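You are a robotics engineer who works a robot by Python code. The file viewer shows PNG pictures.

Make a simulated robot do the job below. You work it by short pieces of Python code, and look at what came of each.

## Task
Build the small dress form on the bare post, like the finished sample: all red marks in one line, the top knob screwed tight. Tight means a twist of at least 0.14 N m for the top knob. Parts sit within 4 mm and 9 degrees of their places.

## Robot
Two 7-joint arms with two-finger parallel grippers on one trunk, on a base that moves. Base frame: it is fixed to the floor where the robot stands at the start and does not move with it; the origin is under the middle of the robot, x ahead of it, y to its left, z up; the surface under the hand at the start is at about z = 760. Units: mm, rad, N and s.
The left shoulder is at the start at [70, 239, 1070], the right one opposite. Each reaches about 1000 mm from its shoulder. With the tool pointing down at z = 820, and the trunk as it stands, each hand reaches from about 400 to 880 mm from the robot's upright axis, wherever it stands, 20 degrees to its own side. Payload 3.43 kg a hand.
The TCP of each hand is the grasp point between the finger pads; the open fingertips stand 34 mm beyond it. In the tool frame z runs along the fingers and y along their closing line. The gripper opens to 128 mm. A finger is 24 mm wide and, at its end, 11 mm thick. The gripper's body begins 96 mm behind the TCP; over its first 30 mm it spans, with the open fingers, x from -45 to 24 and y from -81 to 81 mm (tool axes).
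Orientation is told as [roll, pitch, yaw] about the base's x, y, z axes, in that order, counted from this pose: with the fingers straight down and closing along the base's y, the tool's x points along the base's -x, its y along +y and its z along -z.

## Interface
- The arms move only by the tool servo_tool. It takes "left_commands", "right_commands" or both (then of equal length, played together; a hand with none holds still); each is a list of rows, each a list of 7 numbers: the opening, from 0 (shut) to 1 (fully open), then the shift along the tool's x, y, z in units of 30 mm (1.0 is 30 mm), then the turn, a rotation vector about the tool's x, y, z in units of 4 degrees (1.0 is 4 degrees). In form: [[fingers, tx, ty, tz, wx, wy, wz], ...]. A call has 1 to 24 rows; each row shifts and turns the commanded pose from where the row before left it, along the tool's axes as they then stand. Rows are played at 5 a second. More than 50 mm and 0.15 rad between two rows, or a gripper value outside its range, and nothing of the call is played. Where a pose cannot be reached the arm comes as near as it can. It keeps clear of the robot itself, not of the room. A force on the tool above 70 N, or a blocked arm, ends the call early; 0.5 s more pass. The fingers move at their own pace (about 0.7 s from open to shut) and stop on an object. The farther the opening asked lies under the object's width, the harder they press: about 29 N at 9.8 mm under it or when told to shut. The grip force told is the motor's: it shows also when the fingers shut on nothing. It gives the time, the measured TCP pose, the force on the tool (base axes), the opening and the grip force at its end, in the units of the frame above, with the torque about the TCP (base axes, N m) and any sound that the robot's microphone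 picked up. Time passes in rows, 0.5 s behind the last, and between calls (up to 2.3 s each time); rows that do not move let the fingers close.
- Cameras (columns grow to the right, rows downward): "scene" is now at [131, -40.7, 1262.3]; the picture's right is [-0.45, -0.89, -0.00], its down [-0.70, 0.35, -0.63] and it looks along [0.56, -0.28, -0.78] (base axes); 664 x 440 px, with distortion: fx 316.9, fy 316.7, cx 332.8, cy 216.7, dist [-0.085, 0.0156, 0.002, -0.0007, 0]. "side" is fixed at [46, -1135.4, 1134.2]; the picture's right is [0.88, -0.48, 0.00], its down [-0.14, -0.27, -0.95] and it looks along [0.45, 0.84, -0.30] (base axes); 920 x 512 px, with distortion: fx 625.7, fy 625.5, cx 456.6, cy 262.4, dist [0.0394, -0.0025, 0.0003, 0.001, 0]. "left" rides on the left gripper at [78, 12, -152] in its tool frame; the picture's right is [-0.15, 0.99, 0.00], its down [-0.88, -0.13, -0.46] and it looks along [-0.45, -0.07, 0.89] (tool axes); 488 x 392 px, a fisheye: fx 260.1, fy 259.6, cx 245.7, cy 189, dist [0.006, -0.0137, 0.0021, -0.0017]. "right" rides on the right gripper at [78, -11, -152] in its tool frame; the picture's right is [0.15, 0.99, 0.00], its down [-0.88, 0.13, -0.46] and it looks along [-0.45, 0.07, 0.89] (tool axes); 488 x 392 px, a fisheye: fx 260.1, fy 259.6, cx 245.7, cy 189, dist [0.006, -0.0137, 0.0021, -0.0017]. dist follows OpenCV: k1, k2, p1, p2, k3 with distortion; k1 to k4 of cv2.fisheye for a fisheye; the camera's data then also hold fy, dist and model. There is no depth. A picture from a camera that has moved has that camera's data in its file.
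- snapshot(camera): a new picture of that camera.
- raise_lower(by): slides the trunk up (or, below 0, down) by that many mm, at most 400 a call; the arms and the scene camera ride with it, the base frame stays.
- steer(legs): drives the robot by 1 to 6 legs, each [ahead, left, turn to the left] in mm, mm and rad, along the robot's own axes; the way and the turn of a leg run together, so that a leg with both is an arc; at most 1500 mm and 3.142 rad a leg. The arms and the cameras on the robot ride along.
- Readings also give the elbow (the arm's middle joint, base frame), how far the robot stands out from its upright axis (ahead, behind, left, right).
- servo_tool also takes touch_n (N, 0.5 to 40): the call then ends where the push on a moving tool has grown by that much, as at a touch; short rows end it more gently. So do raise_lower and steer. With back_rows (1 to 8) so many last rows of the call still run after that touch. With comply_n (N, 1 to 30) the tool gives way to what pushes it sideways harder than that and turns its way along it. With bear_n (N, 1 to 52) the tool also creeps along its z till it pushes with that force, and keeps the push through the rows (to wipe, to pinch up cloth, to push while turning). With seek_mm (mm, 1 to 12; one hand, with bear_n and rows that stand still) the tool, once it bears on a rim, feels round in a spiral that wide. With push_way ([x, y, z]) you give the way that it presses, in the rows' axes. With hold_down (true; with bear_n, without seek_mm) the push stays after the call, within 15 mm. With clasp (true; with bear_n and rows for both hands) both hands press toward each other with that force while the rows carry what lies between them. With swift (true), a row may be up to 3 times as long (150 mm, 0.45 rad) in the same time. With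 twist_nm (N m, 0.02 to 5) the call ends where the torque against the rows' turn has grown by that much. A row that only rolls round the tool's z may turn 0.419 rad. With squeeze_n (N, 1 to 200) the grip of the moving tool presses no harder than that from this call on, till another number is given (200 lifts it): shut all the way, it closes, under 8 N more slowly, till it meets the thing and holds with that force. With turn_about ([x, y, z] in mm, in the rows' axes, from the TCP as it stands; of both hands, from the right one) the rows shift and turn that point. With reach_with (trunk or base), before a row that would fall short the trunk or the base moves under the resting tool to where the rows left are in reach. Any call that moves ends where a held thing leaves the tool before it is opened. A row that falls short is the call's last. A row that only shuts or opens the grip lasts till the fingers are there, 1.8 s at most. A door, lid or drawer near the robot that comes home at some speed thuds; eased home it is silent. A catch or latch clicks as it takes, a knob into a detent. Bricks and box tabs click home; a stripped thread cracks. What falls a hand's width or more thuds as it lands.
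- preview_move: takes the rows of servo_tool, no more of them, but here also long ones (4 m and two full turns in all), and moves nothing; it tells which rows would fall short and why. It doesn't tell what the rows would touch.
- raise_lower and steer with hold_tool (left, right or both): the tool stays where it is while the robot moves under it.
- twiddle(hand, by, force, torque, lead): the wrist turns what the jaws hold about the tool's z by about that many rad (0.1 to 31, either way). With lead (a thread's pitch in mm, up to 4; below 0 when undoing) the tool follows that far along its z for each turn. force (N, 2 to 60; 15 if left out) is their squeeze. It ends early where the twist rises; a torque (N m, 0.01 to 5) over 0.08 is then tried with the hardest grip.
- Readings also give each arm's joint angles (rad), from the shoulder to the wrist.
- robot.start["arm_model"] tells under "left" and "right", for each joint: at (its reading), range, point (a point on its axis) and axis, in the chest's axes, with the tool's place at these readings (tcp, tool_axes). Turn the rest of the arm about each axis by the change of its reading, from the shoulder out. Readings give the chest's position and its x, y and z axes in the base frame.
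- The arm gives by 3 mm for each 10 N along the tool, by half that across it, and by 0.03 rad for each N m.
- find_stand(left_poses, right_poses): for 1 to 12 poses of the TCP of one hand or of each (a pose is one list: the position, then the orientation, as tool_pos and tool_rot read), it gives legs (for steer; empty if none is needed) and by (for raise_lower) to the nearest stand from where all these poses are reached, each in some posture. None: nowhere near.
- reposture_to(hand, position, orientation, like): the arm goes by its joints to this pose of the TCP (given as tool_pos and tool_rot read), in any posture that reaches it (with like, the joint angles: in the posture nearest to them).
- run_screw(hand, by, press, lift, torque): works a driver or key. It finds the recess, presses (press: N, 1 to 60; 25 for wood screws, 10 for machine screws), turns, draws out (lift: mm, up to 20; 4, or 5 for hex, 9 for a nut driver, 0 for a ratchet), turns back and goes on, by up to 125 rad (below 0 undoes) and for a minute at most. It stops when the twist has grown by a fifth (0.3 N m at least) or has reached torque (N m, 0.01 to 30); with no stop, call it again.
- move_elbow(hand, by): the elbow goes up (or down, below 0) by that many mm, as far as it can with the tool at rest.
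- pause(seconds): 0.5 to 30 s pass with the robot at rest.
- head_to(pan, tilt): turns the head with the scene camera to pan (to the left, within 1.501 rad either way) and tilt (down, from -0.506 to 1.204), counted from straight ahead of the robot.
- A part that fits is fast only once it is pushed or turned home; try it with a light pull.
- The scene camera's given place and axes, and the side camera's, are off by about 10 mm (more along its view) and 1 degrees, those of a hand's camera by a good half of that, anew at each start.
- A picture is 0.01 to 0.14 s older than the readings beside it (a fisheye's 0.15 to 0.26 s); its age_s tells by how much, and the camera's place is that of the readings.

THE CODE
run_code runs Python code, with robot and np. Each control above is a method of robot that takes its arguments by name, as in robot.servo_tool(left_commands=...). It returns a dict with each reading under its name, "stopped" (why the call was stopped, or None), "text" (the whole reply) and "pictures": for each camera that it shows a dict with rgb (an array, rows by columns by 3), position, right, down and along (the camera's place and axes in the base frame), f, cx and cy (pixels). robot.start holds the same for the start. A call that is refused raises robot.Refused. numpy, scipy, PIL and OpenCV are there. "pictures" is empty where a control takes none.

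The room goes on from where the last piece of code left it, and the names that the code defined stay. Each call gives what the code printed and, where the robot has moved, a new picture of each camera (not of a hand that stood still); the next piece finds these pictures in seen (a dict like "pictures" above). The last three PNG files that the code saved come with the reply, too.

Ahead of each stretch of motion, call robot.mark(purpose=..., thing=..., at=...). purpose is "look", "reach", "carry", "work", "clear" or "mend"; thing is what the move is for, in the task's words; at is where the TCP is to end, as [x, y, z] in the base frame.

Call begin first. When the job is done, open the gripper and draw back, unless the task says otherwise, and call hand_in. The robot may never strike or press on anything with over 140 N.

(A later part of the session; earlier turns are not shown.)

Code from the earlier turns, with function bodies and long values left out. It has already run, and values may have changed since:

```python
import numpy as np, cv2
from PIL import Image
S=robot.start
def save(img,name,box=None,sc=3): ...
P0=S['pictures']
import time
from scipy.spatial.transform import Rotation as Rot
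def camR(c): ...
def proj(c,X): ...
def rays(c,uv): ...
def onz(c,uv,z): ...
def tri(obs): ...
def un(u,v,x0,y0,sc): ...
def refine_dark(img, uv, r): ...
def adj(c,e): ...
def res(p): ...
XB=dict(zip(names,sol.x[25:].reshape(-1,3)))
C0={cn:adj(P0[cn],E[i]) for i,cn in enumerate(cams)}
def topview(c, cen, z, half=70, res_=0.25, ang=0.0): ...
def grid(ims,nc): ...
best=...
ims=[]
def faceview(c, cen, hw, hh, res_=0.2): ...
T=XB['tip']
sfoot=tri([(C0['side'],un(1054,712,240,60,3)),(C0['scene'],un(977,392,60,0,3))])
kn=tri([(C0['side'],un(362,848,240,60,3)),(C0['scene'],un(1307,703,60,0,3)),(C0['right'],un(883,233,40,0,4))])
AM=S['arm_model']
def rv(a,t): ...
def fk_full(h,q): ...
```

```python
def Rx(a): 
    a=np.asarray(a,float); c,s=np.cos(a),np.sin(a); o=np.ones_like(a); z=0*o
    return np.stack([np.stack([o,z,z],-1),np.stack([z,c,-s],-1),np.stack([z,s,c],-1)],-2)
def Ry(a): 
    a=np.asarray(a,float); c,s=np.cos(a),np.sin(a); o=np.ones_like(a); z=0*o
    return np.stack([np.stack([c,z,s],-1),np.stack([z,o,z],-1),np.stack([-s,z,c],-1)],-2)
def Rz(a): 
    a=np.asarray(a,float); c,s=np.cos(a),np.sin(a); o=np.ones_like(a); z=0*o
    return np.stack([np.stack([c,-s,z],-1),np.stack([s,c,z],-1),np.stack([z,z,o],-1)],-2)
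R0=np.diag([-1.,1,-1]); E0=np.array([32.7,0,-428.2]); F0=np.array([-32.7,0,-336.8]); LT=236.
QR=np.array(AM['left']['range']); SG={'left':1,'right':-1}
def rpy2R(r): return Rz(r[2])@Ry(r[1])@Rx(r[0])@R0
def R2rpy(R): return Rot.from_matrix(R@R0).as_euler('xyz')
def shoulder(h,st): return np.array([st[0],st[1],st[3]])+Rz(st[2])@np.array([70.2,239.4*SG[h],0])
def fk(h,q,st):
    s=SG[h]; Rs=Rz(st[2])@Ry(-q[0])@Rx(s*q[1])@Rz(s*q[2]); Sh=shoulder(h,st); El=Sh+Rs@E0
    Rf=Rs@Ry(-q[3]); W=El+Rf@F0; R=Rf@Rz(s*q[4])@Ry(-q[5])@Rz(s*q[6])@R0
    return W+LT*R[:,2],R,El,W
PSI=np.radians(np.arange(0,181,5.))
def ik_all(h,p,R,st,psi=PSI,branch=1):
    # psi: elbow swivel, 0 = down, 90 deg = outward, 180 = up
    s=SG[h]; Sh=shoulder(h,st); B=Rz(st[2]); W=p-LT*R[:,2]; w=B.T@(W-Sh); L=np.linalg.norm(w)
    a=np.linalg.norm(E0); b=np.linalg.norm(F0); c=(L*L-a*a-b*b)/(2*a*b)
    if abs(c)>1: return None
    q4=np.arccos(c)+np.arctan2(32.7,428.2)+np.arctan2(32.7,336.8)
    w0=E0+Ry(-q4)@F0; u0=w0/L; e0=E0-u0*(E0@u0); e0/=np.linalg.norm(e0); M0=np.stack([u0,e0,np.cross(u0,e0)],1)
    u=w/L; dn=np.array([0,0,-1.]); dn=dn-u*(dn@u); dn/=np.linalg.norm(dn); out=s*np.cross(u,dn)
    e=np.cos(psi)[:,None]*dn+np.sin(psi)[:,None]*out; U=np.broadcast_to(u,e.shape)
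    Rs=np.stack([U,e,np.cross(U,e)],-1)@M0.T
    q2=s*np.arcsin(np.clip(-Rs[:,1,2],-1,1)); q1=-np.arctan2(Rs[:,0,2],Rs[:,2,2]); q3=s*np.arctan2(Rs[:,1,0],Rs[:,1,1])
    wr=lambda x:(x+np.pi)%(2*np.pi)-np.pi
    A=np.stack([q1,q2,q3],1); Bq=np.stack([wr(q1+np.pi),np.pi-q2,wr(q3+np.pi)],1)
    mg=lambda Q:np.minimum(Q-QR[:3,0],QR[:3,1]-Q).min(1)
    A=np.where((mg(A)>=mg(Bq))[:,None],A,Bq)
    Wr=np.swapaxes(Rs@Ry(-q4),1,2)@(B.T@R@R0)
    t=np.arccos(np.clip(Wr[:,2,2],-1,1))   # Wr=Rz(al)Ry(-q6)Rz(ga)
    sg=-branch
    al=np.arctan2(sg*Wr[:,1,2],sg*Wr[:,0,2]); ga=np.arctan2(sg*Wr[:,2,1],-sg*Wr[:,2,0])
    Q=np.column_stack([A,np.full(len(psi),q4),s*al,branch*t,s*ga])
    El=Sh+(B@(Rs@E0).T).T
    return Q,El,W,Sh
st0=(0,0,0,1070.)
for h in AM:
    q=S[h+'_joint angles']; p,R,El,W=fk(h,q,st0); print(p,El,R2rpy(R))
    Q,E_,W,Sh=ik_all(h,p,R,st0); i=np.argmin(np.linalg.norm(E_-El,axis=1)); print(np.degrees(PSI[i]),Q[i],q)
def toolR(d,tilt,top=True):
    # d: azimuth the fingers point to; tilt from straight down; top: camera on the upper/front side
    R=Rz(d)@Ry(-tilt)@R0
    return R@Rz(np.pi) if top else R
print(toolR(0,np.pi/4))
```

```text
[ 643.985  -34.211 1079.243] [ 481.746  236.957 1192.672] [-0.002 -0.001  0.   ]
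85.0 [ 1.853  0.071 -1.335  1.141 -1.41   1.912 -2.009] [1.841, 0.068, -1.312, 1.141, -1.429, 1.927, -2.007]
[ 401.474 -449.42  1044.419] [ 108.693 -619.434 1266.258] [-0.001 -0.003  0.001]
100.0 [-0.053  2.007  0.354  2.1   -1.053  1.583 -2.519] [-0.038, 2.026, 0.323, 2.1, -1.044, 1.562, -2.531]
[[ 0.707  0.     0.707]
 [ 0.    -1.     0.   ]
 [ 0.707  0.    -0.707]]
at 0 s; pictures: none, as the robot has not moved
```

```python
D=np.radians
MARK={'collar':27,'plate':106,'1':-105,'2':-55,'3':-35,'4':-4,'5':155,'6':-10,'7':-5,'8':150,'9':150,'10':112,'11':-130,'12':-74,'13':147,'14':-37,'15':-35,'16':-150,'cap':-8}
ORDER=['collar','plate']+[str(i) for i in range(1,17)]+['cap']
ZT=753.; POST=np.array([478.,-142.5]); SAMP=np.array([678.,-441.]); NW=np.array([np.cos(D(-22.5)),np.sin(D(-22.5)),0])
ZB={'collar':778,'plate':803,'cap':1050}; ZB.update({str(i):810+15*(i-1) for i in range(1,17)})
def obst(Pt,post=True):
    # distance of points to post, sample, wall
    def cyl(c,r,zt): 
        dr=np.maximum(np.hypot(Pt[...,0]-c[0],Pt[...,1]-c[1])-r,0); dz=np.maximum(Pt[...,2]-zt,0); return np.hypot(dr,dz)
    d=np.minimum(np.minimum(cyl(SAMP,62,1025),cyl(SAMP,22,1100)),957-Pt@NW)
    if post: d=np.minimum(d,cyl(POST,8,1080))
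    return d
HANDPTS=np.array([[x,y,z] for x in(-45,24) for y in(-100,-50,0,50,100) for z in(-96,-126,-160)]+[[x,y,z] for x in (60,100) for y in(-35,0,35) for z in(-140,-175)]+[[x,y,z] for x in(-12,12) for y in(-80,80) for z in(34,-30)],float)
def body_d(Pt,st):
    q=(Pt-np.array([st[0],st[1],st[3]]))@Rz(st[2])
    def box(c,hs): return np.linalg.norm(np.maximum(np.abs(q-c)-hs,0),axis=-1)
    return np.minimum(box(np.array([30,0,190.]),np.array([105,110,90.])),box(np.array([30,0,-150.]),np.array([130,150,220.])))
def score_pose(h,p,R,st,atpost=False,branch=1,lo=40,hi=140):
    o=ik_all(h,p,R,st,branch=branch)
    if o is None: return np.full(len(PSI),-9.)
    Q,El,W,Sh=o
    m=np.minimum(Q-QR[:,0],QR[:,1]-Q); m[:,3]=np.minimum(Q[:,3]-0.3,QR[3,1]-Q[:,3]); m=m.min(1)
    t=np.linspace(0,1,9)[None,:,None]
    fa=El[:,None]*(1-t)+W*t; ua=Sh*(1-t)+El[:,None]*t
    wr_=W+np.linspace(0,100,4)[:,None]*R[:,2]
    c=np.minimum((obst(fa)-50).min(1),(obst(ua)-62).min(1)); c=np.minimum(c,(obst(wr_)-50).min())
    c=np.minimum(c,obst(p+HANDPTS@R.T,not atpost).min())
    c=np.minimum(c,(body_d(fa,st)-50).min(1)+30); c=np.minimum(c,El[:,2]-ZT-110)
    s=np.minimum(m,c/150); s[(PSI<D(lo))|(PSI>D(hi))]=-9
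    return s
def tcp_for(hole,zb,R,lift=2.):
    # fingertip's lowest corner 'lift' above zb, a little behind the hole
    z=R[:,2]; tilt=np.arccos(-z[2]); d=np.array([z[0],z[1],0]); d/=np.linalg.norm(d)+1e-9
    low=34*np.cos(tilt)+12*np.sin(tilt); fw=34*np.sin(tilt)-12*np.cos(tilt)+3 if tilt>0.05 else 0
    return np.array([hole[0],hole[1],zb+lift+low])-fw*d
def options(k,st,tilt,top,branch):
    out=[]
    for h in('left','right'):
        for j,nm in enumerate('BRFL'):
            dp=D(MARK[k]+90*j); dq=D(157.5+90*j)
            Rq=toolR(dq,tilt,top)
            s2=np.minimum(score_pose(h,tcp_for(POST,1095,Rq),Rq,st,True,branch),score_pose(h,tcp_for(POST,ZB[k],Rq),Rq,st,True,branch))
            for e in (range(4) if k in('collar','cap') else [0]):
                Rp=toolR(dp+e*np.pi/2,tilt,top)
                s1=score_pose(h,tcp_for(XB[k],ZT,Rp),Rp,st,False,branch)
                out.append((round(min(s1.max(),s2.max()),2),h[0]+nm,int(np.degrees(PSI[s1.argmax()])),int(np.degrees(PSI[s2.argmax()]))))
    return sorted(out,reverse=True)
for st in [(0,0,0,1170.),(0,0,D(-22.5),1170.),(-30,60,D(-22.5),1200.)]:
  for tilt,top,br in[(45,True,1),(33,False,-1),(33,False,1)]:
    print(st,tilt,top,br)
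    for k in ORDER[:13]: print('  ',k,[tuple(map(str,o)) for o in options(k,st,D(tilt),top,br)[:3]])
```

```text
40', '125'), ('0.0', 'lL', '110', '119')]
   9 [('0.18', 'lR', '95', '59'), ('0.18', 'lF', '65', '85'), ('0.12', 'rL', '140', '125')]
   10 [('0.19', 'rB', '70', '90'), ('0.17', 'lF', '45', '90'), ('0.02', 'rF', '130', '95')]
   11 [('0.22', 'rR', '100', '130'), ('0.02', 'rF', '65', '95'), ('0.0', 'rL', '70', '119')]
(0, 0, np.float64(-0.39269908169872414), 1170.0) 45 True 1
   collar [('0.38', 'rL', '110', '65'), ('0.26', 'rF', '110', '115'), ('0.23', 'rL', '130', '65')]
   plate [('0.16', 'rL', '95', '59'), ('0.06', 'lF', '70', '95'), ('-0.07', 'lL', '115', '125')]
   1 [('0.19', 'lB', '70', '130'), ('0.01', 'rF', '50', '115'), ('0.01', 'lF', '100', '95')]
   2 [('0.2', 'rL', '115', '59'), ('0.15', 'rB', '125', '135'), ('-0.07', 'rR', '85', '135')]
   3 [('0.18', 'rB', '115', '135'), ('-9.0', 'rR', '0', '140'), ('-9.0', 'rL', '0', '59')]
   4 [('0.05', 'lB', '130', '135'), ('0.0', 'rB', '75', '135'), ('-0.06', 'rR', '40', '140')]
   5 [('0.38', 'lR', '105', '55'), ('0.03', 'lF', '59', '95'), ('-0.09', 'lL', '115', '125')]
   6 [('-0.08', 'rR', '40', '140'), ('-0.09', 'lL', '59', '119'), ('-0.16', 'rB', '50', '135')]
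   7 [('0.22', 'rF', '110', '110'), ('0.19', 'rL', '115', '50'), ('0.01', 'lF', '140', '90')]
   8 [('0.02', 'lR', '40', '50'), ('-0.0', 'lF', '75', '90'), ('-0.09', 'lL', '115', '119')]
   9 [('0.36', 'lR', '100', '45'), ('0.2', 'lB', '119', '135'), ('0.12', 'rL', '45', '45')]
   10 [('0.36', 'lR', '119', '45'), ('0.1', 'lB', '135', '135'), ('-0.01', 'lF', '75', '90')]
   11 [('0.2', 'rF', '65', '110'), ('0.03', 'lR', '125', '45'), ('0.0', 'rR', '125', '140')]
(0, 0, np.float64(-0.39269908169872414), 1170.0) 33 False -1
   collar [('0.18', 'rL', '115', '55'), ('0.18', 'rL', '80', '55'), ('0.18', 'rL', '65', '55')]
   plate [('0.17', 'lF', '59', '95'), ('0.04', 'rL', '90', '50'), ('-0.06', 'lL', '100', '125')]
   1 [('0.18', 'lB', '65', '105'), ('0.11', 'lF', '100', '95'), ('0.08', 'rF', '50', '100')]
   2 [('0.18', 'rL', '100', '50'), ('0.18', 'rF', '119', '100'), ('0.18', 'rB', '85', '105')]
   3 [('0.18', 'rB', '40', '105'), ('-9.0', 'rR', '0', '140'), ('-9.0', 'rL', '0', '50')]
   4 [('0.18', 'rB', '65', '105'), ('0.1', 'lB', '130', '105'), ('0.02', 'rL', '85', '50')]
   5 [('0.18', 'lR', '95', '50'), ('0.14', 'lB', '95', '105'), ('0.11', 'lF', '70', '90')]
   6 [('0.1', 'lF', '65', '90'), ('0.03', 'lR', '80', '50'), ('-0.05', 'rR', '40', '140')]
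   7 [('0.18', 'rF', '105', '100'), ('0.1', 'lF', '40', '90'), ('0.09', 'rL', '105', '50')]
   8 [('0.18', 'lR', '100', '50'), ('0.12', 'lB', '135', '105'), ('0.1', 'lF', '75', '90')]
   9 [('0.18', 'lR', '85', '50'), ('0.18', 'lB', '110', '105'), ('0.13', 'rL', '45', '50')]
   10 [('0.19', 'lR', '110', '50'), ('0.09', 'lF', '70', '90'), ('-0.02', 'lB', '140', '105')]
   11 [('0.22', 'rF', '59', '100'), ('0.11', 'lR', '45', '50'), ('0.0', 'rL', '59', '50')]
(0, 0, np.float64(-0.39269908169872414), 1170.0) 33 False 1
   collar [('0.18', 'rF', '115', '100'), ('0.18', 'rF', '115', '100'), ('0.18', 'rF', '110', '100')]
   plate [('0.17', 'lF', '115', '95'), ('0.12', 'lL', '105', '140'), ('0.04', 'rL', '90', '135')]
   1 [('0.18', 'lB', '65', '105'), ('0.15', 'lL', '105', '140'), ('0.11', 'lF', '100', '95')]
   2 [('0.18', 'rF', '125', '100'), ('0.18', 'rB', '110', '105'), ('0.07', 'rR', '105', '135')]
   3 [('0.18', 'rB', '75', '105'), ('-9.0', 'rR', '0', '130'), ('-9.0', 'rL', '0', '45')]
   4 [('0.18', 'rB', '95', '105'), ('0.1', 'lB', '130', '105'), ('0.08', 'rR', '40', '130')]
   5 [('0.18', 'lR', '100', '119'), ('0.18', 'lL', '115', '130'), ('0.18', 'lB', '125', '105')]
   6 [('0.18', 'lL', '55', '130'), ('0.1', 'lF', '65', '90'), ('0.03', 'rR', '40', '130')]
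   7 [('0.18', 'rF', '105', '100'), ('0.18', 'lL', '70', '130'), ('0.14', 'rR', '65', '130')]
   8 [('0.18', 'lR', '100', '115'), ('0.18', 'lL', '110', '130'), ('0.12', 'lB', '95', '105')]
   9 [('0.18', 'lR', '85', '115'), ('0.18', 'lL', '115', '130'), ('0.18', 'lB', '115', '105')]
   10 [('0.19', 'lR', '110', '115'), ('0.19', 'lB', '119', '105'), ('0.16', 'lL', '80', '130')]
   11 [('0.22', 'rF', '59', '100'), ('0.15', 'rR', '80', '135'), ('0.07', 'lR', '50', '115')]
(-30, 60, np.float64(-0.39269908169872414), 1200.0) 45 True 1
   collar [('0.38', 'rL', '90', '59'), ('0.28', 'rL', '119', '59'), ('0.25', 'rF', '119', '119')]
   plate [('0.22', 'lF', '55', '110'), ('0.02', 'lL', '110', '140'), ('-0.09', 'rL', '95', '55')]
   1 [('0.1', 'lB', '70', '140'), ('0.03', 'rR', '90', '135'), ('0.03', 'lL', '110', '140')]
   2 [('0.2', 'rL', '100', '55'), ('0.1', 'rB', '125', '140'), ('0.02', 'rR', '70', '135')]
   3 [('0.1', 'rB', '75', '140'), ('-9.0', 'rR', '0', '135'), ('-9.0', 'rL', '0', '50')]
   4 [('0.1', 'lB', '85', '140'), ('0.07', 'rB', '59', '140'), ('0.03', 'rR', '40', '135')]
   5 [('0.38', 'lR', '85', '45'), ('0.1', 'lF', '65', '100'), ('0.04', 'lL', '119', '140')]
   6 [('0.04', 'lL', '45', '140'), ('-0.08', 'rR', '40', '140'), ('-0.16', 'rB', '45', '140')]
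   7 [('0.25', 'rF', '115', '105'), ('0.14', 'rL', '125', '45'), ('0.09', 'lF', '65', '100')]
   8 [('0.21', 'lF', '70', '100'), ('0.05', 'lL', '115', '140'), ('-9.0', 'rR', '0', '140')]
   9 [('0.38', 'lR', '100', '45'), ('0.25', 'rL', '45', '45'), ('0.1', 'lB', '115', '140')]
   10 [('0.2', 'lF', '80', '100'), ('-0.09', 'lL', '65', '140'), ('-0.27', 'rL', '40', '45')]
   11 [('0.22', 'rF', '45', '105'), ('0.08', 'rR', '125', '140'), ('0.04', 'lR', '70', '45')]
(-30, 60, np.float64(-0.39269908169872414), 1200.0) 33 False -1
   collar [('0.18', 'rL', '105', '45'), ('0.18', 'rL', '90', '45'), ('0.18', 'rL', '75', '45')]
   plate [('0.18', 'lF', '40', '90'), ('-0.01', 'lL', '90', '140'), ('-9.0', 'rR', '0', '140')]
   1 [('0.18', 'lB', '65', '115'), ('0.11', 'rF', '40', '95'), ('0.1', 'lF', '130', '90')]
   2 [('0.18', 'rL', '119', '45'), ('0.18', 'rB', '95', '115'), ('0.01', 'rR', '80', '140')]
   3 [('0.14', 'rB', '40', '115'), ('-9.0', 'rR', '0', '140'), ('-9.0', 'rL', '0', '45')]
   4 [('0.18', 'rB', '65', '115'), ('0.18', 'lB', '59', '115'), ('0.02', 'rR', '40', '140')]
   5 [('0.18', 'lR', '95', '45'), ('0.18', 'lF', '70', '90'), ('0.02', 'lL', '110', '140')]
   6 [('0.03', 'rR', '40', '140'), ('0.03', 'lL', '40', '140'), ('-0.13', 'rB', '40', '115')]
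   7 [('0.18', 'rF', '110', '95'), ('0.13', 'lF', '70', '90'), ('0.08', 'rL', '130', '45')]
   8 [('0.18', 'lR', '50', '45'), ('0.18', 'lF', '75', '90'), ('0.04', 'lL', '110', '140')]
   9 [('0.18', 'rL', '50', '45'), ('0.18', 'lR', '90', '45'), ('0.18', 'lF', '59', '90')]
   10 [('0.19', 'lR', '75', '50'), ('0.19', 'lF', '70', '95'), ('0.11', 'lB', '80', '115')]
   11 [('0.22', 'rF', '45', '95'), ('0.08', 'rR', '50', '140'), ('-0.06', 'lR', '75', '50')]
(-30, 60, np.float64(-0.39269908169872414), 1200.0) 33 False 1
   collar [('0.18', 'rL', '115', '100'), ('0.18', 'rL', '115', '100'), ('0.18', 'rL', '105', '100')]
   plate [('0.18', 'lF', '110', '90'), ('0.11', 'lL', '105', '140'), ('-9.0', 'rR', '0', '140')]
   1 [('0.18', 'lB', '65', '115'), ('0.14', 'lL', '105', '140'), ('0.11', 'rR', '75', '140')]
   2 [('0.18', 'rL', '119', '115'), ('0.18', 'rB', '110', '115'), ('0.15', 'rR', '80', '135')]
   3 [('0.1', 'rB', '100', '115'), ('-9.0', 'rR', '0', '130'), ('-9.0', 'rL', '0', '115')]
   4 [('0.18', 'rB', '95', '115'), ('0.16', 'lB', '65', '115'), ('0.08', 'rR', '40', '130')]
   5 [('0.18', 'lR', '100', '100'), ('0.18', 'lL', '115', '130'), ('0.18', 'lF', '100', '90')]
   6 [('0.18', 'lL', '40', '130'), ('0.03', 'rR', '40', '130'), ('-0.13', 'rB', '40', '115')]
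   7 [('0.18', 'rR', '70', '130'), ('0.18', 'rL', '110', '110'), ('0.18', 'rF', '110', '95')]
   8 [('0.18', 'lR', '50', '105'), ('0.18', 'lL', '110', '130'), ('0.18', 'lF', '110', '90')]
   9 [('0.18', 'lR', '90', '105'), ('0.18', 'lL', '115', '130'), ('0.18', 'lF', '59', '90')]
   10 [('0.19', 'lR', '75', '105'), ('0.19', 'lF', '119', '95'), ('0.16', 'lL', '65', '130')]
   11 [('0.22', 'rR', '80', '135'), ('0.22', 'rF', '45', '95'), ('-0.06', 'lR', '75', '110')]
at 0 s; pictures: none, as the robot has not moved
```

```python
LAST=dict(S)
def pose(h,r=None):
    r=r or LAST; return np.array(r[h+'_tool_pos'],float),rpy2R(r[h+'_tool_rot'])
def mkrows(p,R,poses,grips):
    rows=[]
    for (p2,R2),g in zip(poses,grips):
        t=R.T@(p2-p); w=Rot.from_matrix(R.T@R2).as_rotvec()
        rows.append([float(g)]+list(map(float,t/30))+list(map(float,w/D(4)))); p,R=p2,R2
    return rows
p,R=pose('right')
for tgt in [((263,-687,860),toolR(D(117),D(33),False)),((263,-687,860),toolR(D(27),D(33),False)),((613,-744,790),toolR(D(-35),D(33),False)),((478,-142,1130),toolR(D(67.5),D(33),False))]:
    r=robot.preview_move(right_commands=mkrows(p,R,[(np.array(tgt[0],float),tgt[1])],[1]))
    print({k:v for k,v in r.items() if k!='pictures'})
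r=robot.find_stand(right_poses=[[613,-744,790]+list(R2rpy(toolR(D(-125),D(33),False)))]); print(r['text'])
save(P0['scene']['rgb'],'a.png',(0,300,664,440),3)
save(P0['side']['rgb'],'b.png',(0,0,520,260),3)
```

```text
{'stopped': None, 'text': 'right hand would fall short: row 1 (row 1: joint 6, 7 at its end (1 is at the shoulder); short by 248.0 mm and 1.588 rad; another posture of the arm reaches the last pose; with reach_with the robot looks for a place from which the rows are in reach)', 'right hand would fall short': 'row 1 (row 1: joint 6, 7 at its end (1 is at the shoulder); short by 248.0 mm and 1.588 rad; another posture of the arm reaches the last pose; with reach_with the robot looks for a place from which the rows are in reach)'}
{'stopped': None, 'text': 'right hand would fall short: row 1 (row 1: joint 6, 7 at its end (1 is at the shoulder); short by 164.0 mm and 0.367 rad; another posture of the arm reaches the last pose; with reach_with the robot looks for a place from which the rows are in reach)', 'right hand would fall short': 'row 1 (row 1: joint 6, 7 at its end (1 is at the shoulder); short by 164.0 mm and 0.367 rad; another posture of the arm reaches the last pose; with reach_with the robot looks for a place from which the rows are in reach)'}
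{'stopped': None, 'text': 'every row is in reach', 'every row is in reach': ''}
{'stopped': None, 'text': 'every row is in reach', 'every row is in reach': ''}
legs: [[0.0, -225.0, 0.0], [0.0, 0.0, 0.262]]
by: 0.0
at 0 s; pictures: scene, side, a.png, b.png
```

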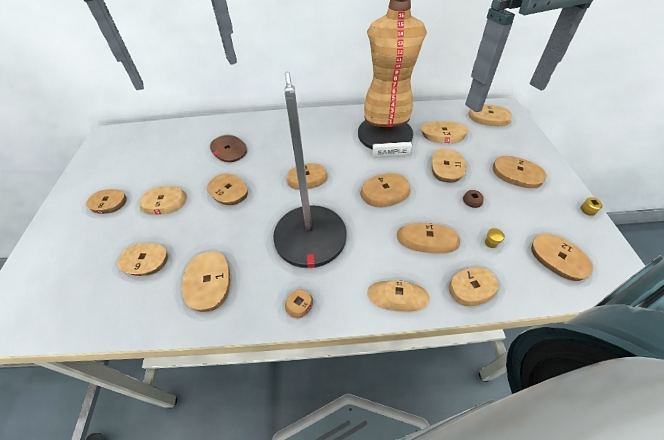

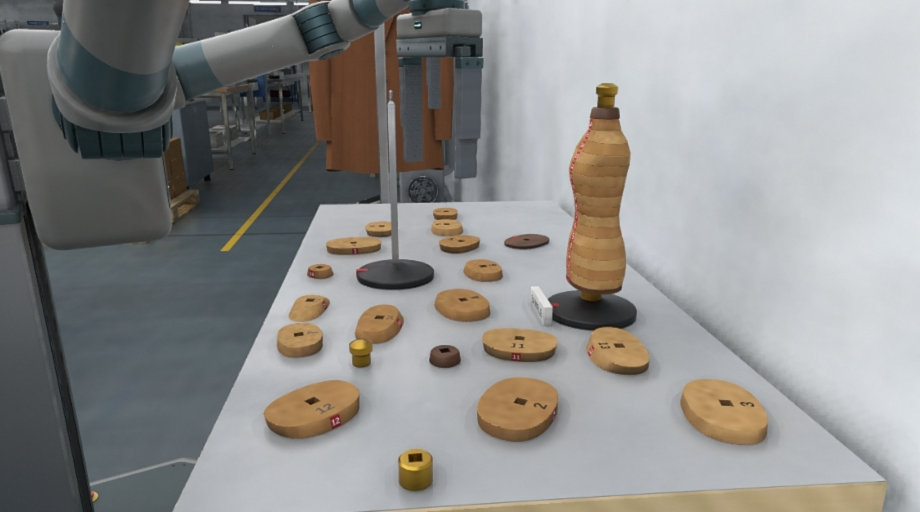

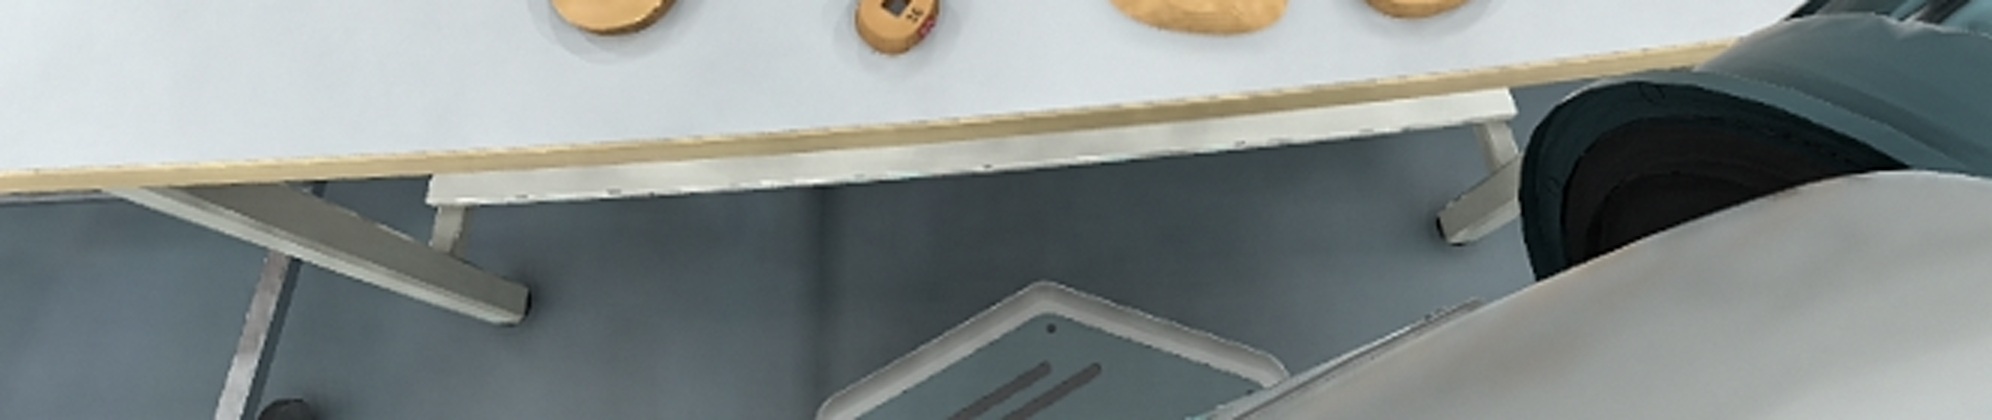

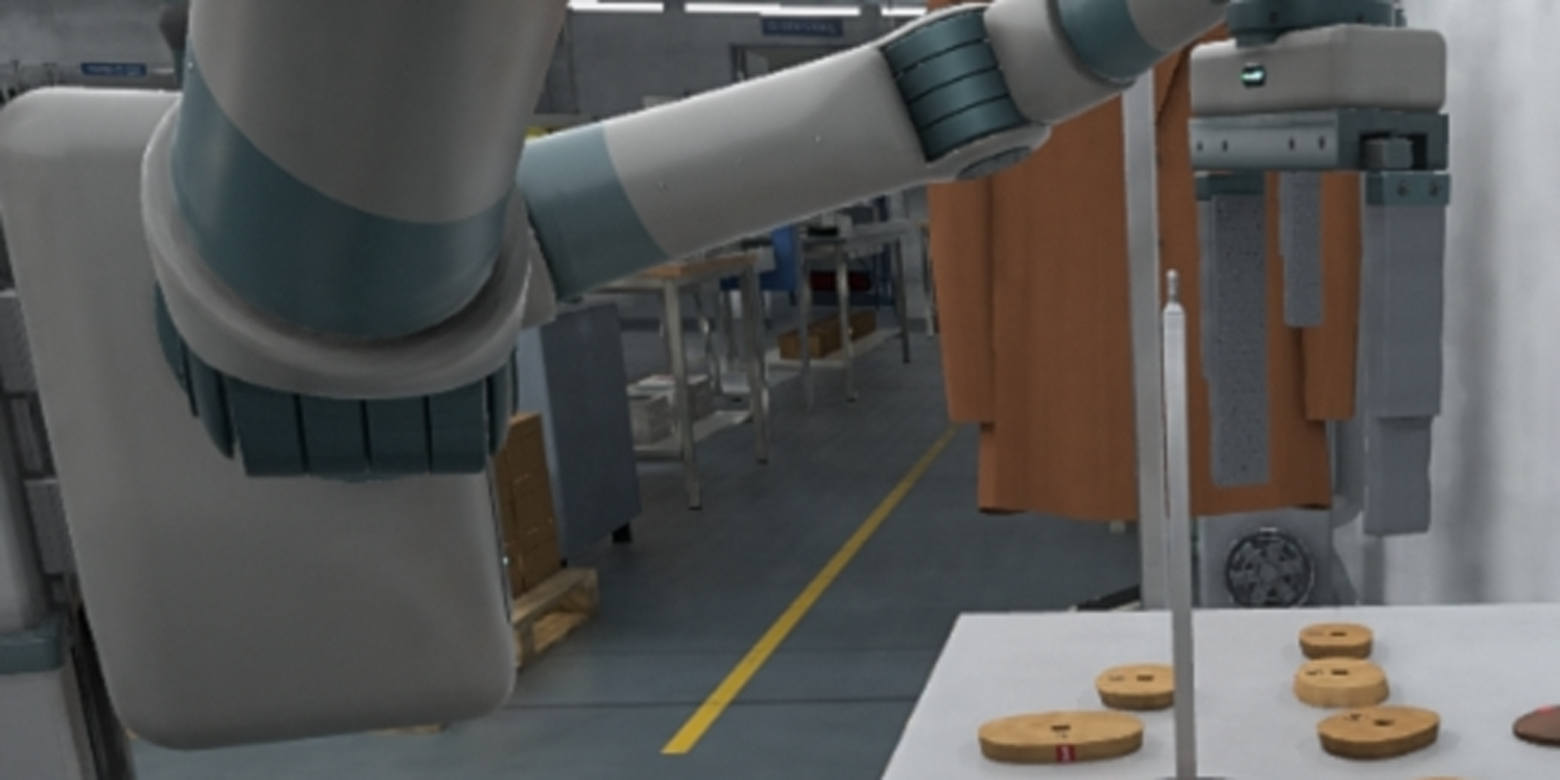

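```python
HANDPTS=np.array([[x,y,z] for x in(-24,24) for y in(-85,-40,0,40,85) for z in(-96,-126,-160)]+[[-45,y,z] for y in (-40,0,40) for z in(-96,-126,-160)]+[[x,y,z] for x in (60,100) for y in(-35,0,35) for z in(-140,-175)]+[[x,y,z] for x in(-12,12) for y in(-80,80) for z in(34,-30)],float)
def score_pose(h,p,R,st,atpost=False,branch=1,lo=45,hi=135):
    o=ik_all(h,p,R,st,branch=branch)
    if o is None: return np.full(len(PSI),-9.)
    Q,El,W,Sh=o
    m=np.minimum(Q-QR[:,0],QR[:,1]-Q); m[:,3]=np.minimum(Q[:,3]-0.25,QR[3,1]-Q[:,3]); m=m[:,[0,1,2,3,5]].min(1)
    t=np.linspace(0,1,9)[None,:,None]
    fa=El[:,None]*(1-t)+W*t; ua=Sh*(1-t)+El[:,None]*t
    wr_=W+np.linspace(0,90,4)[:,None]*R[:,2]
    c=np.minimum((obst(fa)-45).min(1),(obst(ua)-58).min(1)); c=np.minimum(c,(obst(wr_)-42).min())
    c=np.minimum(c,obst(p+HANDPTS@R.T,not atpost).min()+20)
    c=np.minimum(c,(body_d(fa,st)-45).min(1)+20); c=np.minimum(c,El[:,2]-ZT-110)
    s=np.minimum(m,c/120); s[(PSI<D(lo))|(PSI>D(hi))]=-9
    return s
def rob(s):  # best score that holds over +-10 deg of swivel
    return np.min([np.roll(s,i) for i in range(-2,3)],0)
HANDOF={'plate':'lr','1':'l','2':'r','3':'r','4':'r','5':'l','6':'l','7':'r','8':'l','9':'l','10':'l','11':'r'}
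def options(k,st,tilt,top=False,cache=None):
    out=[]
    for h in('left','right'):
        if h[0] not in HANDOF[k]: continue
        for j,nm in enumerate('BRFL'):
            dp=D(MARK[k]+90*j); dq=D(157.5+90*j)
            Rq=toolR(dq,tilt,top); Rp=toolR(dp,tilt,top)
            s1=rob(score_pose(h,tcp_for(XB[k],ZT,Rp),Rp,st,False))
            if s1.max()<-0.5: out.append((-9,h[0]+nm,0,0,0,0)); continue
            s2=rob(score_pose(h,tcp_for(POST,1088,Rq),Rq,st,True)); s3=rob(score_pose(h,tcp_for(POST,ZB[k],Rq),Rq,st,True))
            s23=np.minimum(s2,s3)
            out.append((round(float(min(s1.max(),s23.max())),2),h[0]+nm,round(float(s1.max()),2),int(round(np.degrees(PSI[s1.argmax()]))),round(float(s23.max()),2),int(round(np.degrees(PSI[s23.argmax()])))))
    return sorted(out,reverse=True)
t0=time.time(); RES=[]
TT=np.array([np.sin(D(22.5)),np.cos(D(22.5))])
for dep in(-40,0,40):
  for lat in(-60,0,60):
    for hd in(0,-12,-22.5):
      for z in(1120,1200,1280):
        xy=dep*NW[:2]+lat*TT; st=(xy[0],xy[1],D(hd),z)
        o={k:options(k,st,D(32))[0] for k in('plate','2','3','4','6','8','10')}
        RES.append((min(v[0] for v in o.values()),sum(max(v[0],-0.3) for v in o.values()),(dep,lat,hd,z),o))
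RES.sort(key=lambda r:-r[0]-0.1*r[1]); print(time.time()-t0)
for r in RES[:14]: print(r[0],round(r[1],2),r[2],{k:v[:2] for k,v in r[3].items()})
for r in RES:
    if r[2][:3]==(0,0,0): print('here',r[0],round(r[1],2),r[2],{k:v[:2] for k,v in r[3].items()})
```

```text
9.400635242462158
0.19 1.91 (40, -60, -12, 1280) {'plate': (0.2, 'rL'), '2': (0.32, 'rB'), '3': (0.32, 'rB'), '4': (0.32, 'rB'), '6': (0.19, 'lL'), '8': (0.21, 'lL'), '10': (0.35, 'lR')}
0.17 2.03 (40, 60, -22.5, 1200) {'plate': (0.32, 'rL'), '2': (0.32, 'rB'), '3': (0.32, 'rB'), '4': (0.32, 'rB'), '6': (0.17, 'lR'), '8': (0.29, 'lR'), '10': (0.29, 'lB')}
0.17 1.89 (40, 0, -22.5, 1200) {'plate': (0.18, 'rL'), '2': (0.32, 'rB'), '3': (0.32, 'rB'), '4': (0.32, 'rB'), '6': (0.17, 'lR'), '8': (0.29, 'lB'), '10': (0.29, 'lB')}
0.17 1.77 (40, 60, -22.5, 1120) {'plate': (0.29, 'rL'), '2': (0.26, 'rB'), '3': (0.26, 'rB'), '4': (0.22, 'rB'), '6': (0.17, 'lR'), '8': (0.28, 'lR'), '10': (0.29, 'lR')}
0.17 1.71 (40, 0, -22.5, 1120) {'plate': (0.22, 'rL'), '2': (0.29, 'rB'), '3': (0.29, 'rB'), '4': (0.25, 'rB'), '6': (0.17, 'lR'), '8': (0.24, 'lR'), '10': (0.25, 'lR')}
0.14 1.99 (0, 60, -22.5, 1280) {'plate': (0.22, 'lF'), '2': (0.32, 'rL'), '3': (0.32, 'rB'), '4': (0.32, 'rB'), '6': (0.14, 'lL'), '8': (0.32, 'lR'), '10': (0.35, 'lR')}
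0.16 1.72 (0, -60, -12, 1280) {'plate': (0.16, 'lF'), '2': (0.32, 'rL'), '3': (0.32, 'rB'), '4': (0.32, 'rB'), '6': (0.2, 'lL'), '8': (0.2, 'lL'), '10': (0.2, 'lL')}
0.13 1.99 (40, 60, -22.5, 1280) {'plate': (0.25, 'rL'), '2': (0.32, 'rB'), '3': (0.32, 'rB'), '4': (0.32, 'rB'), '6': (0.13, 'lL'), '8': (0.32, 'lB'), '10': (0.33, 'lB')}
0.14 1.77 (0, 60, -22.5, 1120) {'plate': (0.26, 'rL'), '2': (0.26, 'rL'), '3': (0.22, 'rB'), '4': (0.22, 'rB'), '6': (0.14, 'lF'), '8': (0.32, 'lR'), '10': (0.35, 'lR')}
0.13 1.83 (40, -60, -12, 1120) {'plate': (0.28, 'rL'), '2': (0.26, 'rF'), '3': (0.32, 'rB'), '4': (0.17, 'rB'), '6': (0.13, 'lR'), '8': (0.32, 'lR'), '10': (0.35, 'lR')}
0.13 1.75 (40, 0, -12, 1120) {'plate': (0.2, 'rL'), '2': (0.29, 'rB'), '3': (0.31, 'rB'), '4': (0.15, 'rL'), '6': (0.13, 'lF'), '8': (0.32, 'lR'), '10': (0.35, 'lR')}
0.12 1.8 (40, -60, -12, 1200) {'plate': (0.29, 'rL'), '2': (0.32, 'rB'), '3': (0.32, 'rB'), '4': (0.28, 'rB'), '6': (0.12, 'lL'), '8': (0.12, 'lR'), '10': (0.35, 'lR')}
0.11 1.86 (0, 0, -22.5, 1280) {'plate': (0.11, 'lF'), '2': (0.32, 'rL'), '3': (0.32, 'rB'), '4': (0.32, 'rB'), '6': (0.2, 'lL'), '8': (0.24, 'lR'), '10': (0.35, 'lR')}
0.13 1.61 (0, 0, -22.5, 1120) {'plate': (0.13, 'rL'), '2': (0.25, 'rF'), '3': (0.21, 'rB'), '4': (0.21, 'rB'), '6': (0.14, 'lR'), '8': (0.32, 'lR'), '10': (0.35, 'lR')}
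here -0.05 1.71 (0, 0, 0, 1280) {'plate': (0.15, 'rL'), '2': (0.32, 'rB'), '3': (0.32, 'rB'), '4': (0.32, 'rB'), '6': (-0.05, 'lL'), '8': (0.32, 'lF'), '10': (0.33, 'lF')}
here -0.05 1.64 (0, 0, 0, 1120) {'plate': (0.32, 'lF'), '2': (0.28, 'rB'), '3': (0.28, 'rB'), '4': (0.14, 'rL'), '6': (-0.05, 'lL'), '8': (0.32, 'lF'), '10': (0.35, 'lF')}
here -0.06 1.66 (0, 0, 0, 1200) {'plate': (0.2, 'rL'), '2': (0.32, 'rB'), '3': (0.32, 'rB'), '4': (0.21, 'rB'), '6': (-0.06, 'lL'), '8': (0.32, 'lF'), '10': (0.35, 'lF')}
at 0 s; pictures: none, as the robot has not moved
```

```python
def score_pose(h,p,R,st,atpost=False,branch=1,lo=45,hi=135):
    o=ik_all(h,p,R,st,branch=branch)
    if o is None: return np.full(len(PSI),-9.)
    Q,El,W,Sh=o
    m=np.minimum(Q-QR[:,0],QR[:,1]-Q); m[:,3]=np.minimum(Q[:,3]-0.25,QR[3,1]-Q[:,3]); m=m.min(1)
    t=np.linspace(0,1,9)[None,:,None]
    fa=El[:,None]*(1-t)+W*t; ua=Sh*(1-t)+El[:,None]*t
    wr_=W+np.linspace(0,90,4)[:,None]*R[:,2]
    c=np.minimum((obst(fa)-45).min(1),(obst(ua)-58).min(1)); c=np.minimum(c,(obst(wr_)-42).min())
    c=np.minimum(c,obst(p+HANDPTS@R.T,not atpost).min()+20)
    c=np.minimum(c,(body_d(fa,st)-45).min(1)+20); c=np.minimum(c,El[:,2]-ZT-110)
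    s=np.minimum(m,c/120); s[(PSI<D(lo))|(PSI>D(hi))]=-9
    return s
TILT={k:40 for k in ORDER}; TILT.update({'8':30,'9':25,'10':25,'11':20})
RES=[]
for dep in(-40,0,40):
  for lat in(-60,0,60,120):
    for hd in(0,-12,-22.5,-32):
      for z in(1120,1200,1280):
        xy=dep*NW[:2]+lat*TT; st=(xy[0],xy[1],D(hd),z)
        o={k:options(k,st,D(TILT[k]),True)[0] for k in('plate','1','2','3','4','6','8','10')}
        RES.append((min(v[0] for v in o.values()),sum(max(v[0],-0.3) for v in o.values()),(dep,lat,hd,z),o))
RES.sort(key=lambda r:-r[0]-0.1*r[1])
for r in RES[:14]: print(r[0],round(r[1],2),r[2],{k:v[:2] for k,v in r[3].items()})
for r in RES:
    if r[2][:2]==(0,0): print('here',r[0],round(r[1],2),r[2],{k:v[:2] for k,v in r[3].items()})
```

```text
0.09 1.61 (40, 120, -32, 1200) {'plate': (0.24, 'rL'), '1': (0.09, 'lF'), '2': (0.28, 'rL'), '3': (0.21, 'rB'), '4': (0.19, 'rB'), '6': (0.14, 'lF'), '8': (0.23, 'lR'), '10': (0.23, 'lR')}
0.09 1.4 (40, 120, -32, 1120) {'plate': (0.31, 'rL'), '1': (0.09, 'lF'), '2': (0.22, 'rL'), '3': (0.11, 'rB'), '4': (0.11, 'rB'), '6': (0.1, 'lF'), '8': (0.23, 'lR'), '10': (0.23, 'lR')}
0.06 1.51 (40, 60, -22.5, 1120) {'plate': (0.28, 'rL'), '1': (0.09, 'lF'), '2': (0.21, 'rB'), '3': (0.21, 'rB'), '4': (0.16, 'rB'), '6': (0.06, 'lF'), '8': (0.27, 'lR'), '10': (0.23, 'lR')}
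0.01 1.52 (40, 0, -22.5, 1120) {'plate': (0.29, 'rL'), '1': (0.14, 'lB'), '2': (0.21, 'rB'), '3': (0.21, 'rB'), '4': (0.18, 'rB'), '6': (0.01, 'lR'), '8': (0.25, 'lR'), '10': (0.23, 'lR')}
0.01 1.5 (40, 0, -22.5, 1200) {'plate': (0.26, 'rL'), '1': (0.26, 'lB'), '2': (0.19, 'rF'), '3': (0.29, 'rB'), '4': (0.01, 'rB'), '6': (0.01, 'lR'), '8': (0.25, 'lR'), '10': (0.23, 'lR')}
0.01 1.36 (0, 60, -32, 1200) {'plate': (0.08, 'lF'), '1': (0.22, 'lB'), '2': (0.27, 'rL'), '3': (0.14, 'rB'), '4': (0.14, 'rB'), '6': (0.01, 'lR'), '8': (0.27, 'lR'), '10': (0.23, 'lR')}
0.01 1.33 (40, -60, -22.5, 1120) {'plate': (0.13, 'rL'), '1': (0.16, 'lB'), '2': (0.19, 'rB'), '3': (0.19, 'rB'), '4': (0.19, 'rB'), '6': (0.01, 'lR'), '8': (0.23, 'lR'), '10': (0.23, 'lR')}
-0.02 1.53 (40, 120, -32, 1280) {'plate': (0.11, 'rL'), '1': (0.26, 'lB'), '2': (0.36, 'rL'), '3': (0.27, 'rB'), '4': (0.09, 'rB'), '6': (-0.02, 'lL'), '8': (0.23, 'lR'), '10': (0.23, 'lR')}
0.01 1.23 (40, 60, -32, 1200) {'plate': (0.17, 'rL'), '1': (0.13, 'lB'), '2': (0.24, 'rL'), '3': (0.23, 'rB'), '4': (0.11, 'rB'), '6': (0.01, 'lR'), '8': (0.16, 'lR'), '10': (0.18, 'lR')}
0.01 1.22 (40, -60, -22.5, 1200) {'plate': (0.08, 'rL'), '1': (0.23, 'lB'), '2': (0.15, 'rB'), '3': (0.26, 'rB'), '4': (0.03, 'rB'), '6': (0.01, 'lR'), '8': (0.23, 'lR'), '10': (0.23, 'lR')}
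0.0 1.32 (40, 60, -32, 1280) {'plate': (0.04, 'rL'), '1': (0.3, 'lB'), '2': (0.35, 'rL'), '3': (0.26, 'rB'), '4': (0.0, 'rB'), '6': (0.01, 'lR'), '8': (0.17, 'lR'), '10': (0.19, 'lR')}
-0.03 1.41 (40, 0, -22.5, 1280) {'plate': (0.18, 'rL'), '1': (0.3, 'lB'), '2': (0.16, 'rL'), '3': (0.33, 'rB'), '4': (-0.01, 'rL'), '6': (-0.03, 'lR'), '8': (0.25, 'lR'), '10': (0.23, 'lR')}
-0.03 1.39 (40, -60, -12, 1120) {'plate': (0.25, 'rL'), '1': (0.09, 'lB'), '2': (0.2, 'rF'), '3': (0.28, 'rB'), '4': (0.1, 'rB'), '6': (-0.03, 'lR'), '8': (0.27, 'lR'), '10': (0.23, 'lR')}
-0.01 1.15 (-40, -60, -12, 1280) {'plate': (0.03, 'lL'), '1': (0.14, 'lB'), '2': (0.21, 'rL'), '3': (0.27, 'rB'), '4': (-0.01, 'rL'), '6': (0.01, 'lL'), '8': (0.27, 'lF'), '10': (0.23, 'lF')}
here -0.04 1.13 (0, 0, -32, 1200) {'plate': (-0.04, 'lF'), '1': (0.25, 'lB'), '2': (0.25, 'rL'), '3': (0.09, 'rB'), '4': (0.09, 'rB'), '6': (0.01, 'lR'), '8': (0.25, 'lR'), '10': (0.23, 'lR')}
here -0.06 1.18 (0, 0, -22.5, 1120) {'plate': (0.23, 'rL'), '1': (0.11, 'lB'), '2': (0.18, 'rL'), '3': (0.11, 'rB'), '4': (0.11, 'rB'), '6': (-0.06, 'lR'), '8': (0.27, 'lR'), '10': (0.23, 'lR')}
here -0.09 1.38 (0, 0, -12, 1280) {'plate': (0.27, 'rL'), '1': (0.21, 'lB'), '2': (0.17, 'rL'), '3': (0.33, 'rB'), '4': (-0.01, 'rL'), '6': (-0.09, 'lL'), '8': (0.27, 'lF'), '10': (0.23, 'lR')}
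here -0.09 1.32 (0, 0, -12, 1200) {'plate': (0.31, 'rL'), '1': (0.14, 'lB'), '2': (0.16, 'rF'), '3': (0.28, 'rB'), '4': (0.02, 'rB'), '6': (-0.09, 'lL'), '8': (0.27, 'lR'), '10': (0.23, 'lR')}
here -0.04 0.76 (0, 0, -32, 1120) {'plate': (-0.04, 'lF'), '1': (0.16, 'lB'), '2': (0.18, 'rL'), '3': (-0.02, 'rB'), '4': (-0.01, 'rL'), '6': (0.01, 'lR'), '8': (0.25, 'lR'), '10': (0.23, 'lR')}
here -0.08 1.11 (0, 0, -32, 1280) {'plate': (-0.08, 'lL'), '1': (0.3, 'lB'), '2': (0.29, 'rL'), '3': (0.1, 'rB'), '4': (0.01, 'rB'), '6': (0.01, 'lR'), '8': (0.25, 'lR'), '10': (0.23, 'lR')}
here -0.13 1.22 (0, 0, -22.5, 1280) {'plate': (0.03, 'lF'), '1': (0.27, 'lB'), '2': (0.28, 'rL'), '3': (0.28, 'rB'), '4': (-0.01, 'rL'), '6': (-0.13, 'lL'), '8': (0.27, 'lR'), '10': (0.23, 'lR')}
here -0.13 1.22 (0, 0, -22.5, 1200) {'plate': (0.14, 'rL'), '1': (0.21, 'lB'), '2': (0.22, 'rL'), '3': (0.21, 'rB'), '4': (0.07, 'rB'), '6': (-0.13, 'lL'), '8': (0.27, 'lR'), '10': (0.23, 'lR')}
here -0.16 1.3 (0, 0, -12, 1120) {'plate': (0.3, 'rL'), '1': (0.08, 'lF'), '2': (0.2, 'rB'), '3': (0.21, 'rB'), '4': (0.17, 'rB'), '6': (-0.16, 'lL'), '8': (0.27, 'lR'), '10': (0.23, 'lR')}
here -0.14 0.93 (0, 0, 0, 1200) {'plate': (0.24, 'lF'), '1': (-0.03, 'lR'), '2': (0.06, 'rL'), '3': (0.33, 'rB'), '4': (-0.03, 'rB'), '6': (-0.14, 'lL'), '8': (0.27, 'lF'), '10': (0.23, 'lF')}
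here -0.17 1.12 (0, 0, 0, 1120) {'plate': (0.29, 'lF'), '1': (0.01, 'lR'), '2': (0.19, 'rB'), '3': (0.26, 'rB'), '4': (0.04, 'rB'), '6': (-0.17, 'lL'), '8': (0.27, 'lF'), '10': (0.23, 'lR')}
here -0.15 0.88 (0, 0, 0, 1280) {'plate': (0.12, 'rL'), '1': (-0.06, 'lB'), '2': (0.11, 'rL'), '3': (0.34, 'rB'), '4': (0.02, 'rR'), '6': (-0.15, 'lL'), '8': (0.27, 'lF'), '10': (0.23, 'lF')}
at 0 s; pictures: none, as the robot has not moved
```

```python
HANDOF.update({'4':'lr','6':'lr','7':'lr','1':'lr'})
def options(k,st,tilt,top=True,dels=(0,),zs=None,hands=None):
    out=[]; zs=zs or [st[3]]
    for h in('left','right'):
        if h[0] not in (hands or HANDOF[k]): continue
        for j,nm in enumerate('BRFL'):
          for de in dels:
            dp=D(MARK[k]+90*j+de); dq=D(157.5+90*j+de)
            Rq=toolR(dq,tilt,top); Rp=toolR(dp,tilt,top); b1=(-9,0,0); b2=(-9,0,0)
            for z in zs:
                s1=rob(score_pose(h,tcp_for(XB[k],ZT,Rp),Rp,st[:3]+(z,),False)); b1=max(b1,(round(float(s1.max()),2),int(round(np.degrees(PSI[s1.argmax()]))),z))
            if b1[0]<-0.1: continue
            for z in zs:
                s_=st[:3]+(z,)
                s=np.minimum(rob(score_pose(h,tcp_for(POST,1088,Rq),Rq,s_,True)),rob(score_pose(h,tcp_for(POST,ZB[k],Rq),Rq,s_,True)))
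                b2=max(b2,(round(float(s.max()),2),int(round(np.degrees(PSI[s.argmax()]))),z))
            out.append((round(min(b1[0],b2[0],0.3)-abs(de)*0.004-0.03*(nm in'BF'),2),h[0]+nm,de,b1,b2))
    return sorted(out,reverse=True) or [(-9,'',0,0,0)]
RES=[]
for dep in(0,40,80):
  for lat in(0,60,120):
    for hd in(-12,-22.5,-32):
      for z in(1150,1220,1290):
        xy=dep*NW[:2]+lat*TT; st=(xy[0],xy[1],D(hd),z)
        o={k:options(k,st,D(TILT[k]),True,(0,-15,15,-30,30))[0] for k in('plate','1','2','3','4','6','7')}
        RES.append((min(v[0] for v in o.values()),sum(max(v[0],-0.3) for v in o.values()),(dep,lat,hd,z),o))
RES.sort(key=lambda r:-r[0]-0.1*r[1])
for r in RES[:12]: print(r[0],round(r[1],2),r[2],{k:v[:3] for k,v in r[3].items()})
for uv in[(175,403),(481,378)]: x=onz(C0['scene'],[uv],0)[0]; print('foot',x@NW,x[:2]@TT)
for z in(100,200,300):
    x=onz(C0['scene'],[(250,365),(348,394),(428,420)],z); print(z,(x@NW).round(),x.round().tolist())
```

```text
0.13 1.18 (80, 60, -12, 1290) {'plate': (0.15, 'rB', -30), '1': (0.24, 'lB', 0), '2': (0.13, 'rL', 30), '3': (0.27, 'rB', 0), '4': (0.13, 'rB', 30), '6': (0.13, 'rR', -15), '7': (0.13, 'rR', -15)}
0.11 1.3 (80, 120, -22.5, 1290) {'plate': (0.18, 'rL', 30), '1': (0.25, 'lB', 0), '2': (0.18, 'rL', 30), '3': (0.27, 'rB', 0), '4': (0.19, 'rB', 15), '6': (0.11, 'rL', 0), '7': (0.12, 'rB', 15)}
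0.11 1.17 (0, 120, -32, 1150) {'plate': (0.21, 'rL', 15), '1': (0.17, 'rF', -15), '2': (0.26, 'rL', 0), '3': (0.15, 'rB', -30), '4': (0.16, 'rL', -15), '6': (0.11, 'lF', 15), '7': (0.11, 'rF', -15)}
0.1 1.26 (0, 120, -12, 1290) {'plate': (0.24, 'rL', 15), '1': (0.11, 'lB', 30), '2': (0.24, 'rL', 15), '3': (0.27, 'rB', 0), '4': (0.14, 'rB', 15), '6': (0.1, 'rL', 0), '7': (0.16, 'rB', 0)}
0.1 1.21 (40, 120, -12, 1290) {'plate': (0.18, 'rL', 30), '1': (0.15, 'lB', 15), '2': (0.18, 'rL', 30), '3': (0.27, 'rB', 0), '4': (0.18, 'rB', 15), '6': (0.1, 'rL', 0), '7': (0.15, 'rB', 15)}
0.1 1.21 (80, 120, -12, 1290) {'plate': (0.19, 'rB', -15), '1': (0.19, 'lB', 15), '2': (0.12, 'rR', 0), '3': (0.27, 'rB', 0), '4': (0.21, 'rB', 15), '6': (0.1, 'rR', -15), '7': (0.13, 'rB', 30)}
0.1 1.19 (40, 0, -22.5, 1150) {'plate': (0.28, 'rL', 0), '1': (0.15, 'lB', 0), '2': (0.19, 'rB', -15), '3': (0.22, 'rB', 0), '4': (0.12, 'rB', -30), '6': (0.1, 'lR', -15), '7': (0.13, 'rF', 0)}
0.06 1.37 (40, 120, -22.5, 1290) {'plate': (0.24, 'rL', 15), '1': (0.27, 'lB', 0), '2': (0.24, 'rL', 15), '3': (0.27, 'rB', 0), '4': (0.14, 'rB', 15), '6': (0.06, 'rL', 0), '7': (0.15, 'rB', 15)}
0.07 1.23 (40, 0, -22.5, 1220) {'plate': (0.25, 'rL', 0), '1': (0.25, 'lB', 0), '2': (0.16, 'rF', 0), '3': (0.27, 'rB', 0), '4': (0.07, 'rB', 15), '6': (0.07, 'lR', -15), '7': (0.16, 'rF', 0)}
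0.07 1.2 (40, 60, -22.5, 1220) {'plate': (0.27, 'rL', 0), '1': (0.21, 'lB', 0), '2': (0.2, 'rL', 0), '3': (0.26, 'rB', 0), '4': (0.12, 'rB', 15), '6': (0.07, 'lF', 15), '7': (0.07, 'rF', -15)}
0.06 1.3 (80, 120, -32, 1290) {'plate': (0.24, 'rL', 15), '1': (0.21, 'lB', -15), '2': (0.24, 'rL', 15), '3': (0.27, 'rB', 0), '4': (0.14, 'rB', 15), '6': (0.06, 'lR', -15), '7': (0.14, 'rB', 15)}
0.06 1.2 (0, 60, -22.5, 1220) {'plate': (0.24, 'rL', 15), '1': (0.21, 'lB', 0), '2': (0.27, 'rL', 0), '3': (0.21, 'rB', 0), '4': (0.06, 'rB', 15), '6': (0.06, 'rB', 15), '7': (0.15, 'rF', -15)}
foot 342.61844062166733 607.5312733679721
foot 334.253262138609 -505.2546287992289
100 [433. 316. 217.] [[521.0, 127.0, 100.0], [287.0, -132.0, 100.0], [103.0, -318.0, 100.0]]
200 [408. 301. 210.] [[488.0, 113.0, 200.0], [274.0, -123.0, 200.0], [106.0, -293.0, 200.0]]
300 [382. 286. 203.] [[455.0, 99.0, 300.0], [262.0, -115.0, 300.0], [109.0, -269.0, 300.0]]
at 0 s; pictures: none, as the robot has not moved
```

```python
PICS=[('start',P0,dict(S))]
def note(r,show=True):
    global LAST
    LAST={**LAST,**{k:v for k,v in r.items() if k!='pictures'}}
    if show: print({k:r[k] for k in r if k not in('pictures','text','chest axes','stands out','trunk travel left (down, up)')})
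    return r
robot.mark(purpose='reach',thing='stand facing the post and the parts',at=[250,-505,1212])
r=note(robot.raise_lower(by=170))
r=note(robot.steer(legs=[[35,75,float(D(-22.5))]]))
r=note(robot.head_to(pan=-0.1,tilt=0.92))
```

```text
{'stopped': None, 'time_s': 2.5, 'left_tool_pos': [649.1, -36.1, 1245.2], 'left_tool_rot': [0.001, 0.001, 0.0], 'left_ft_force': [-0.3, -0.9, 0.8], 'left_ft_torque': [0.02, 0.02, -0.04], 'left_finger_gap': 128.0, 'left_gripper_force': 0.1, 'left_joint angles': [1.84, 0.066, -1.311, 1.141, -1.433, 1.93, -2.007], 'left_elbow': [480.9, 235.6, 1360.5], 'right_tool_pos': [404.2, -452.2, 1209.4], 'right_tool_rot': [0.003, 0.002, -0.001], 'right_ft_force': [0.1, 0.9, -0.4], 'right_ft_torque': [-0.01, 0.0, 0.01], 'right_finger_gap': 127.9, 'right_gripper_force': 0.1, 'right_joint angles': [-0.038, 2.023, 0.321, 2.101, -1.044, 1.562, -2.531], 'right_elbow': [110.8, -618.7, 1435.8], 'robot x, y, heading': [-0.0, -0.4, 0.005], 'chest position': [3.9, -2.2, 1238.6], 'head pan, tilt': [-0.464, 0.89]}
{'stopped': None, 'time_s': 4.2, 'left_tool_pos': [632.9, -218.3, 1246.8], 'left_tool_rot': [0.004, 0.003, -0.395], 'left_ft_force': [0.5, 0.0, 0.9], 'left_ft_torque': [-0.02, 0.02, 0.03], 'left_finger_gap': 128.0, 'left_gripper_force': 0.0, 'left_joint angles': [1.841, 0.066, -1.309, 1.14, -1.433, 1.932, -2.007], 'left_elbow': [584.0, 96.1, 1363.0], 'right_tool_pos': [246.2, -508.7, 1210.9], 'right_tool_rot': [0.003, 0.001, -0.395], 'right_ft_force': [-0.3, 0.7, 0.3], 'right_ft_torque': [0.0, 0.0, 0.0], 'right_finger_gap': 127.9, 'right_gripper_force': 0.0, 'right_joint angles': [-0.037, 2.023, 0.323, 2.1, -1.044, 1.564, -2.531], 'right_elbow': [-93.0, -546.7, 1435.2], 'robot x, y, heading': [50.4, 64.3, -0.396], 'chest position': [50.3, 61.5, 1238.8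], 'head pan, tilt': [-0.464, 0.89]}
{'stopped': None, 'time_s': 5.4, 'left_tool_pos': [631.4, -217.5, 1245.9], 'left_tool_rot': [0.003, 0.003, -0.395], 'left_ft_force': [-0.7, 0.5, 0.3], 'left_ft_torque': [0.0, -0.02, -0.01], 'left_finger_gap': 128.0, 'left_gripper_force': 0.0, 'left_joint angles': [1.841, 0.066, -1.309, 1.141, -1.433, 1.932, -2.007], 'left_elbow': [583.2, 100.5, 1362.8], 'right_tool_pos': [248.4, -508.0, 1211.5], 'right_tool_rot': [0.001, 0.001, -0.395], 'right_ft_force': [0.0, -0.3, 0.4], 'right_ft_torque': [0.0, 0.03, 0.0], 'right_finger_gap': 127.9, 'right_gripper_force': 0.0, 'right_joint angles': [-0.037, 2.025, 0.323, 2.1, -1.042, 1.564, -2.531], 'right_elbow': [-93.0, -546.7, 1435.2], 'robot x, y, heading': [50.4, 64.3, -0.396], 'chest position': [50.6, 61.9, 1238.8], 'head pan, tilt': [-0.101, 0.92]}
at 5 s; pictures: scene, right, left, side
```

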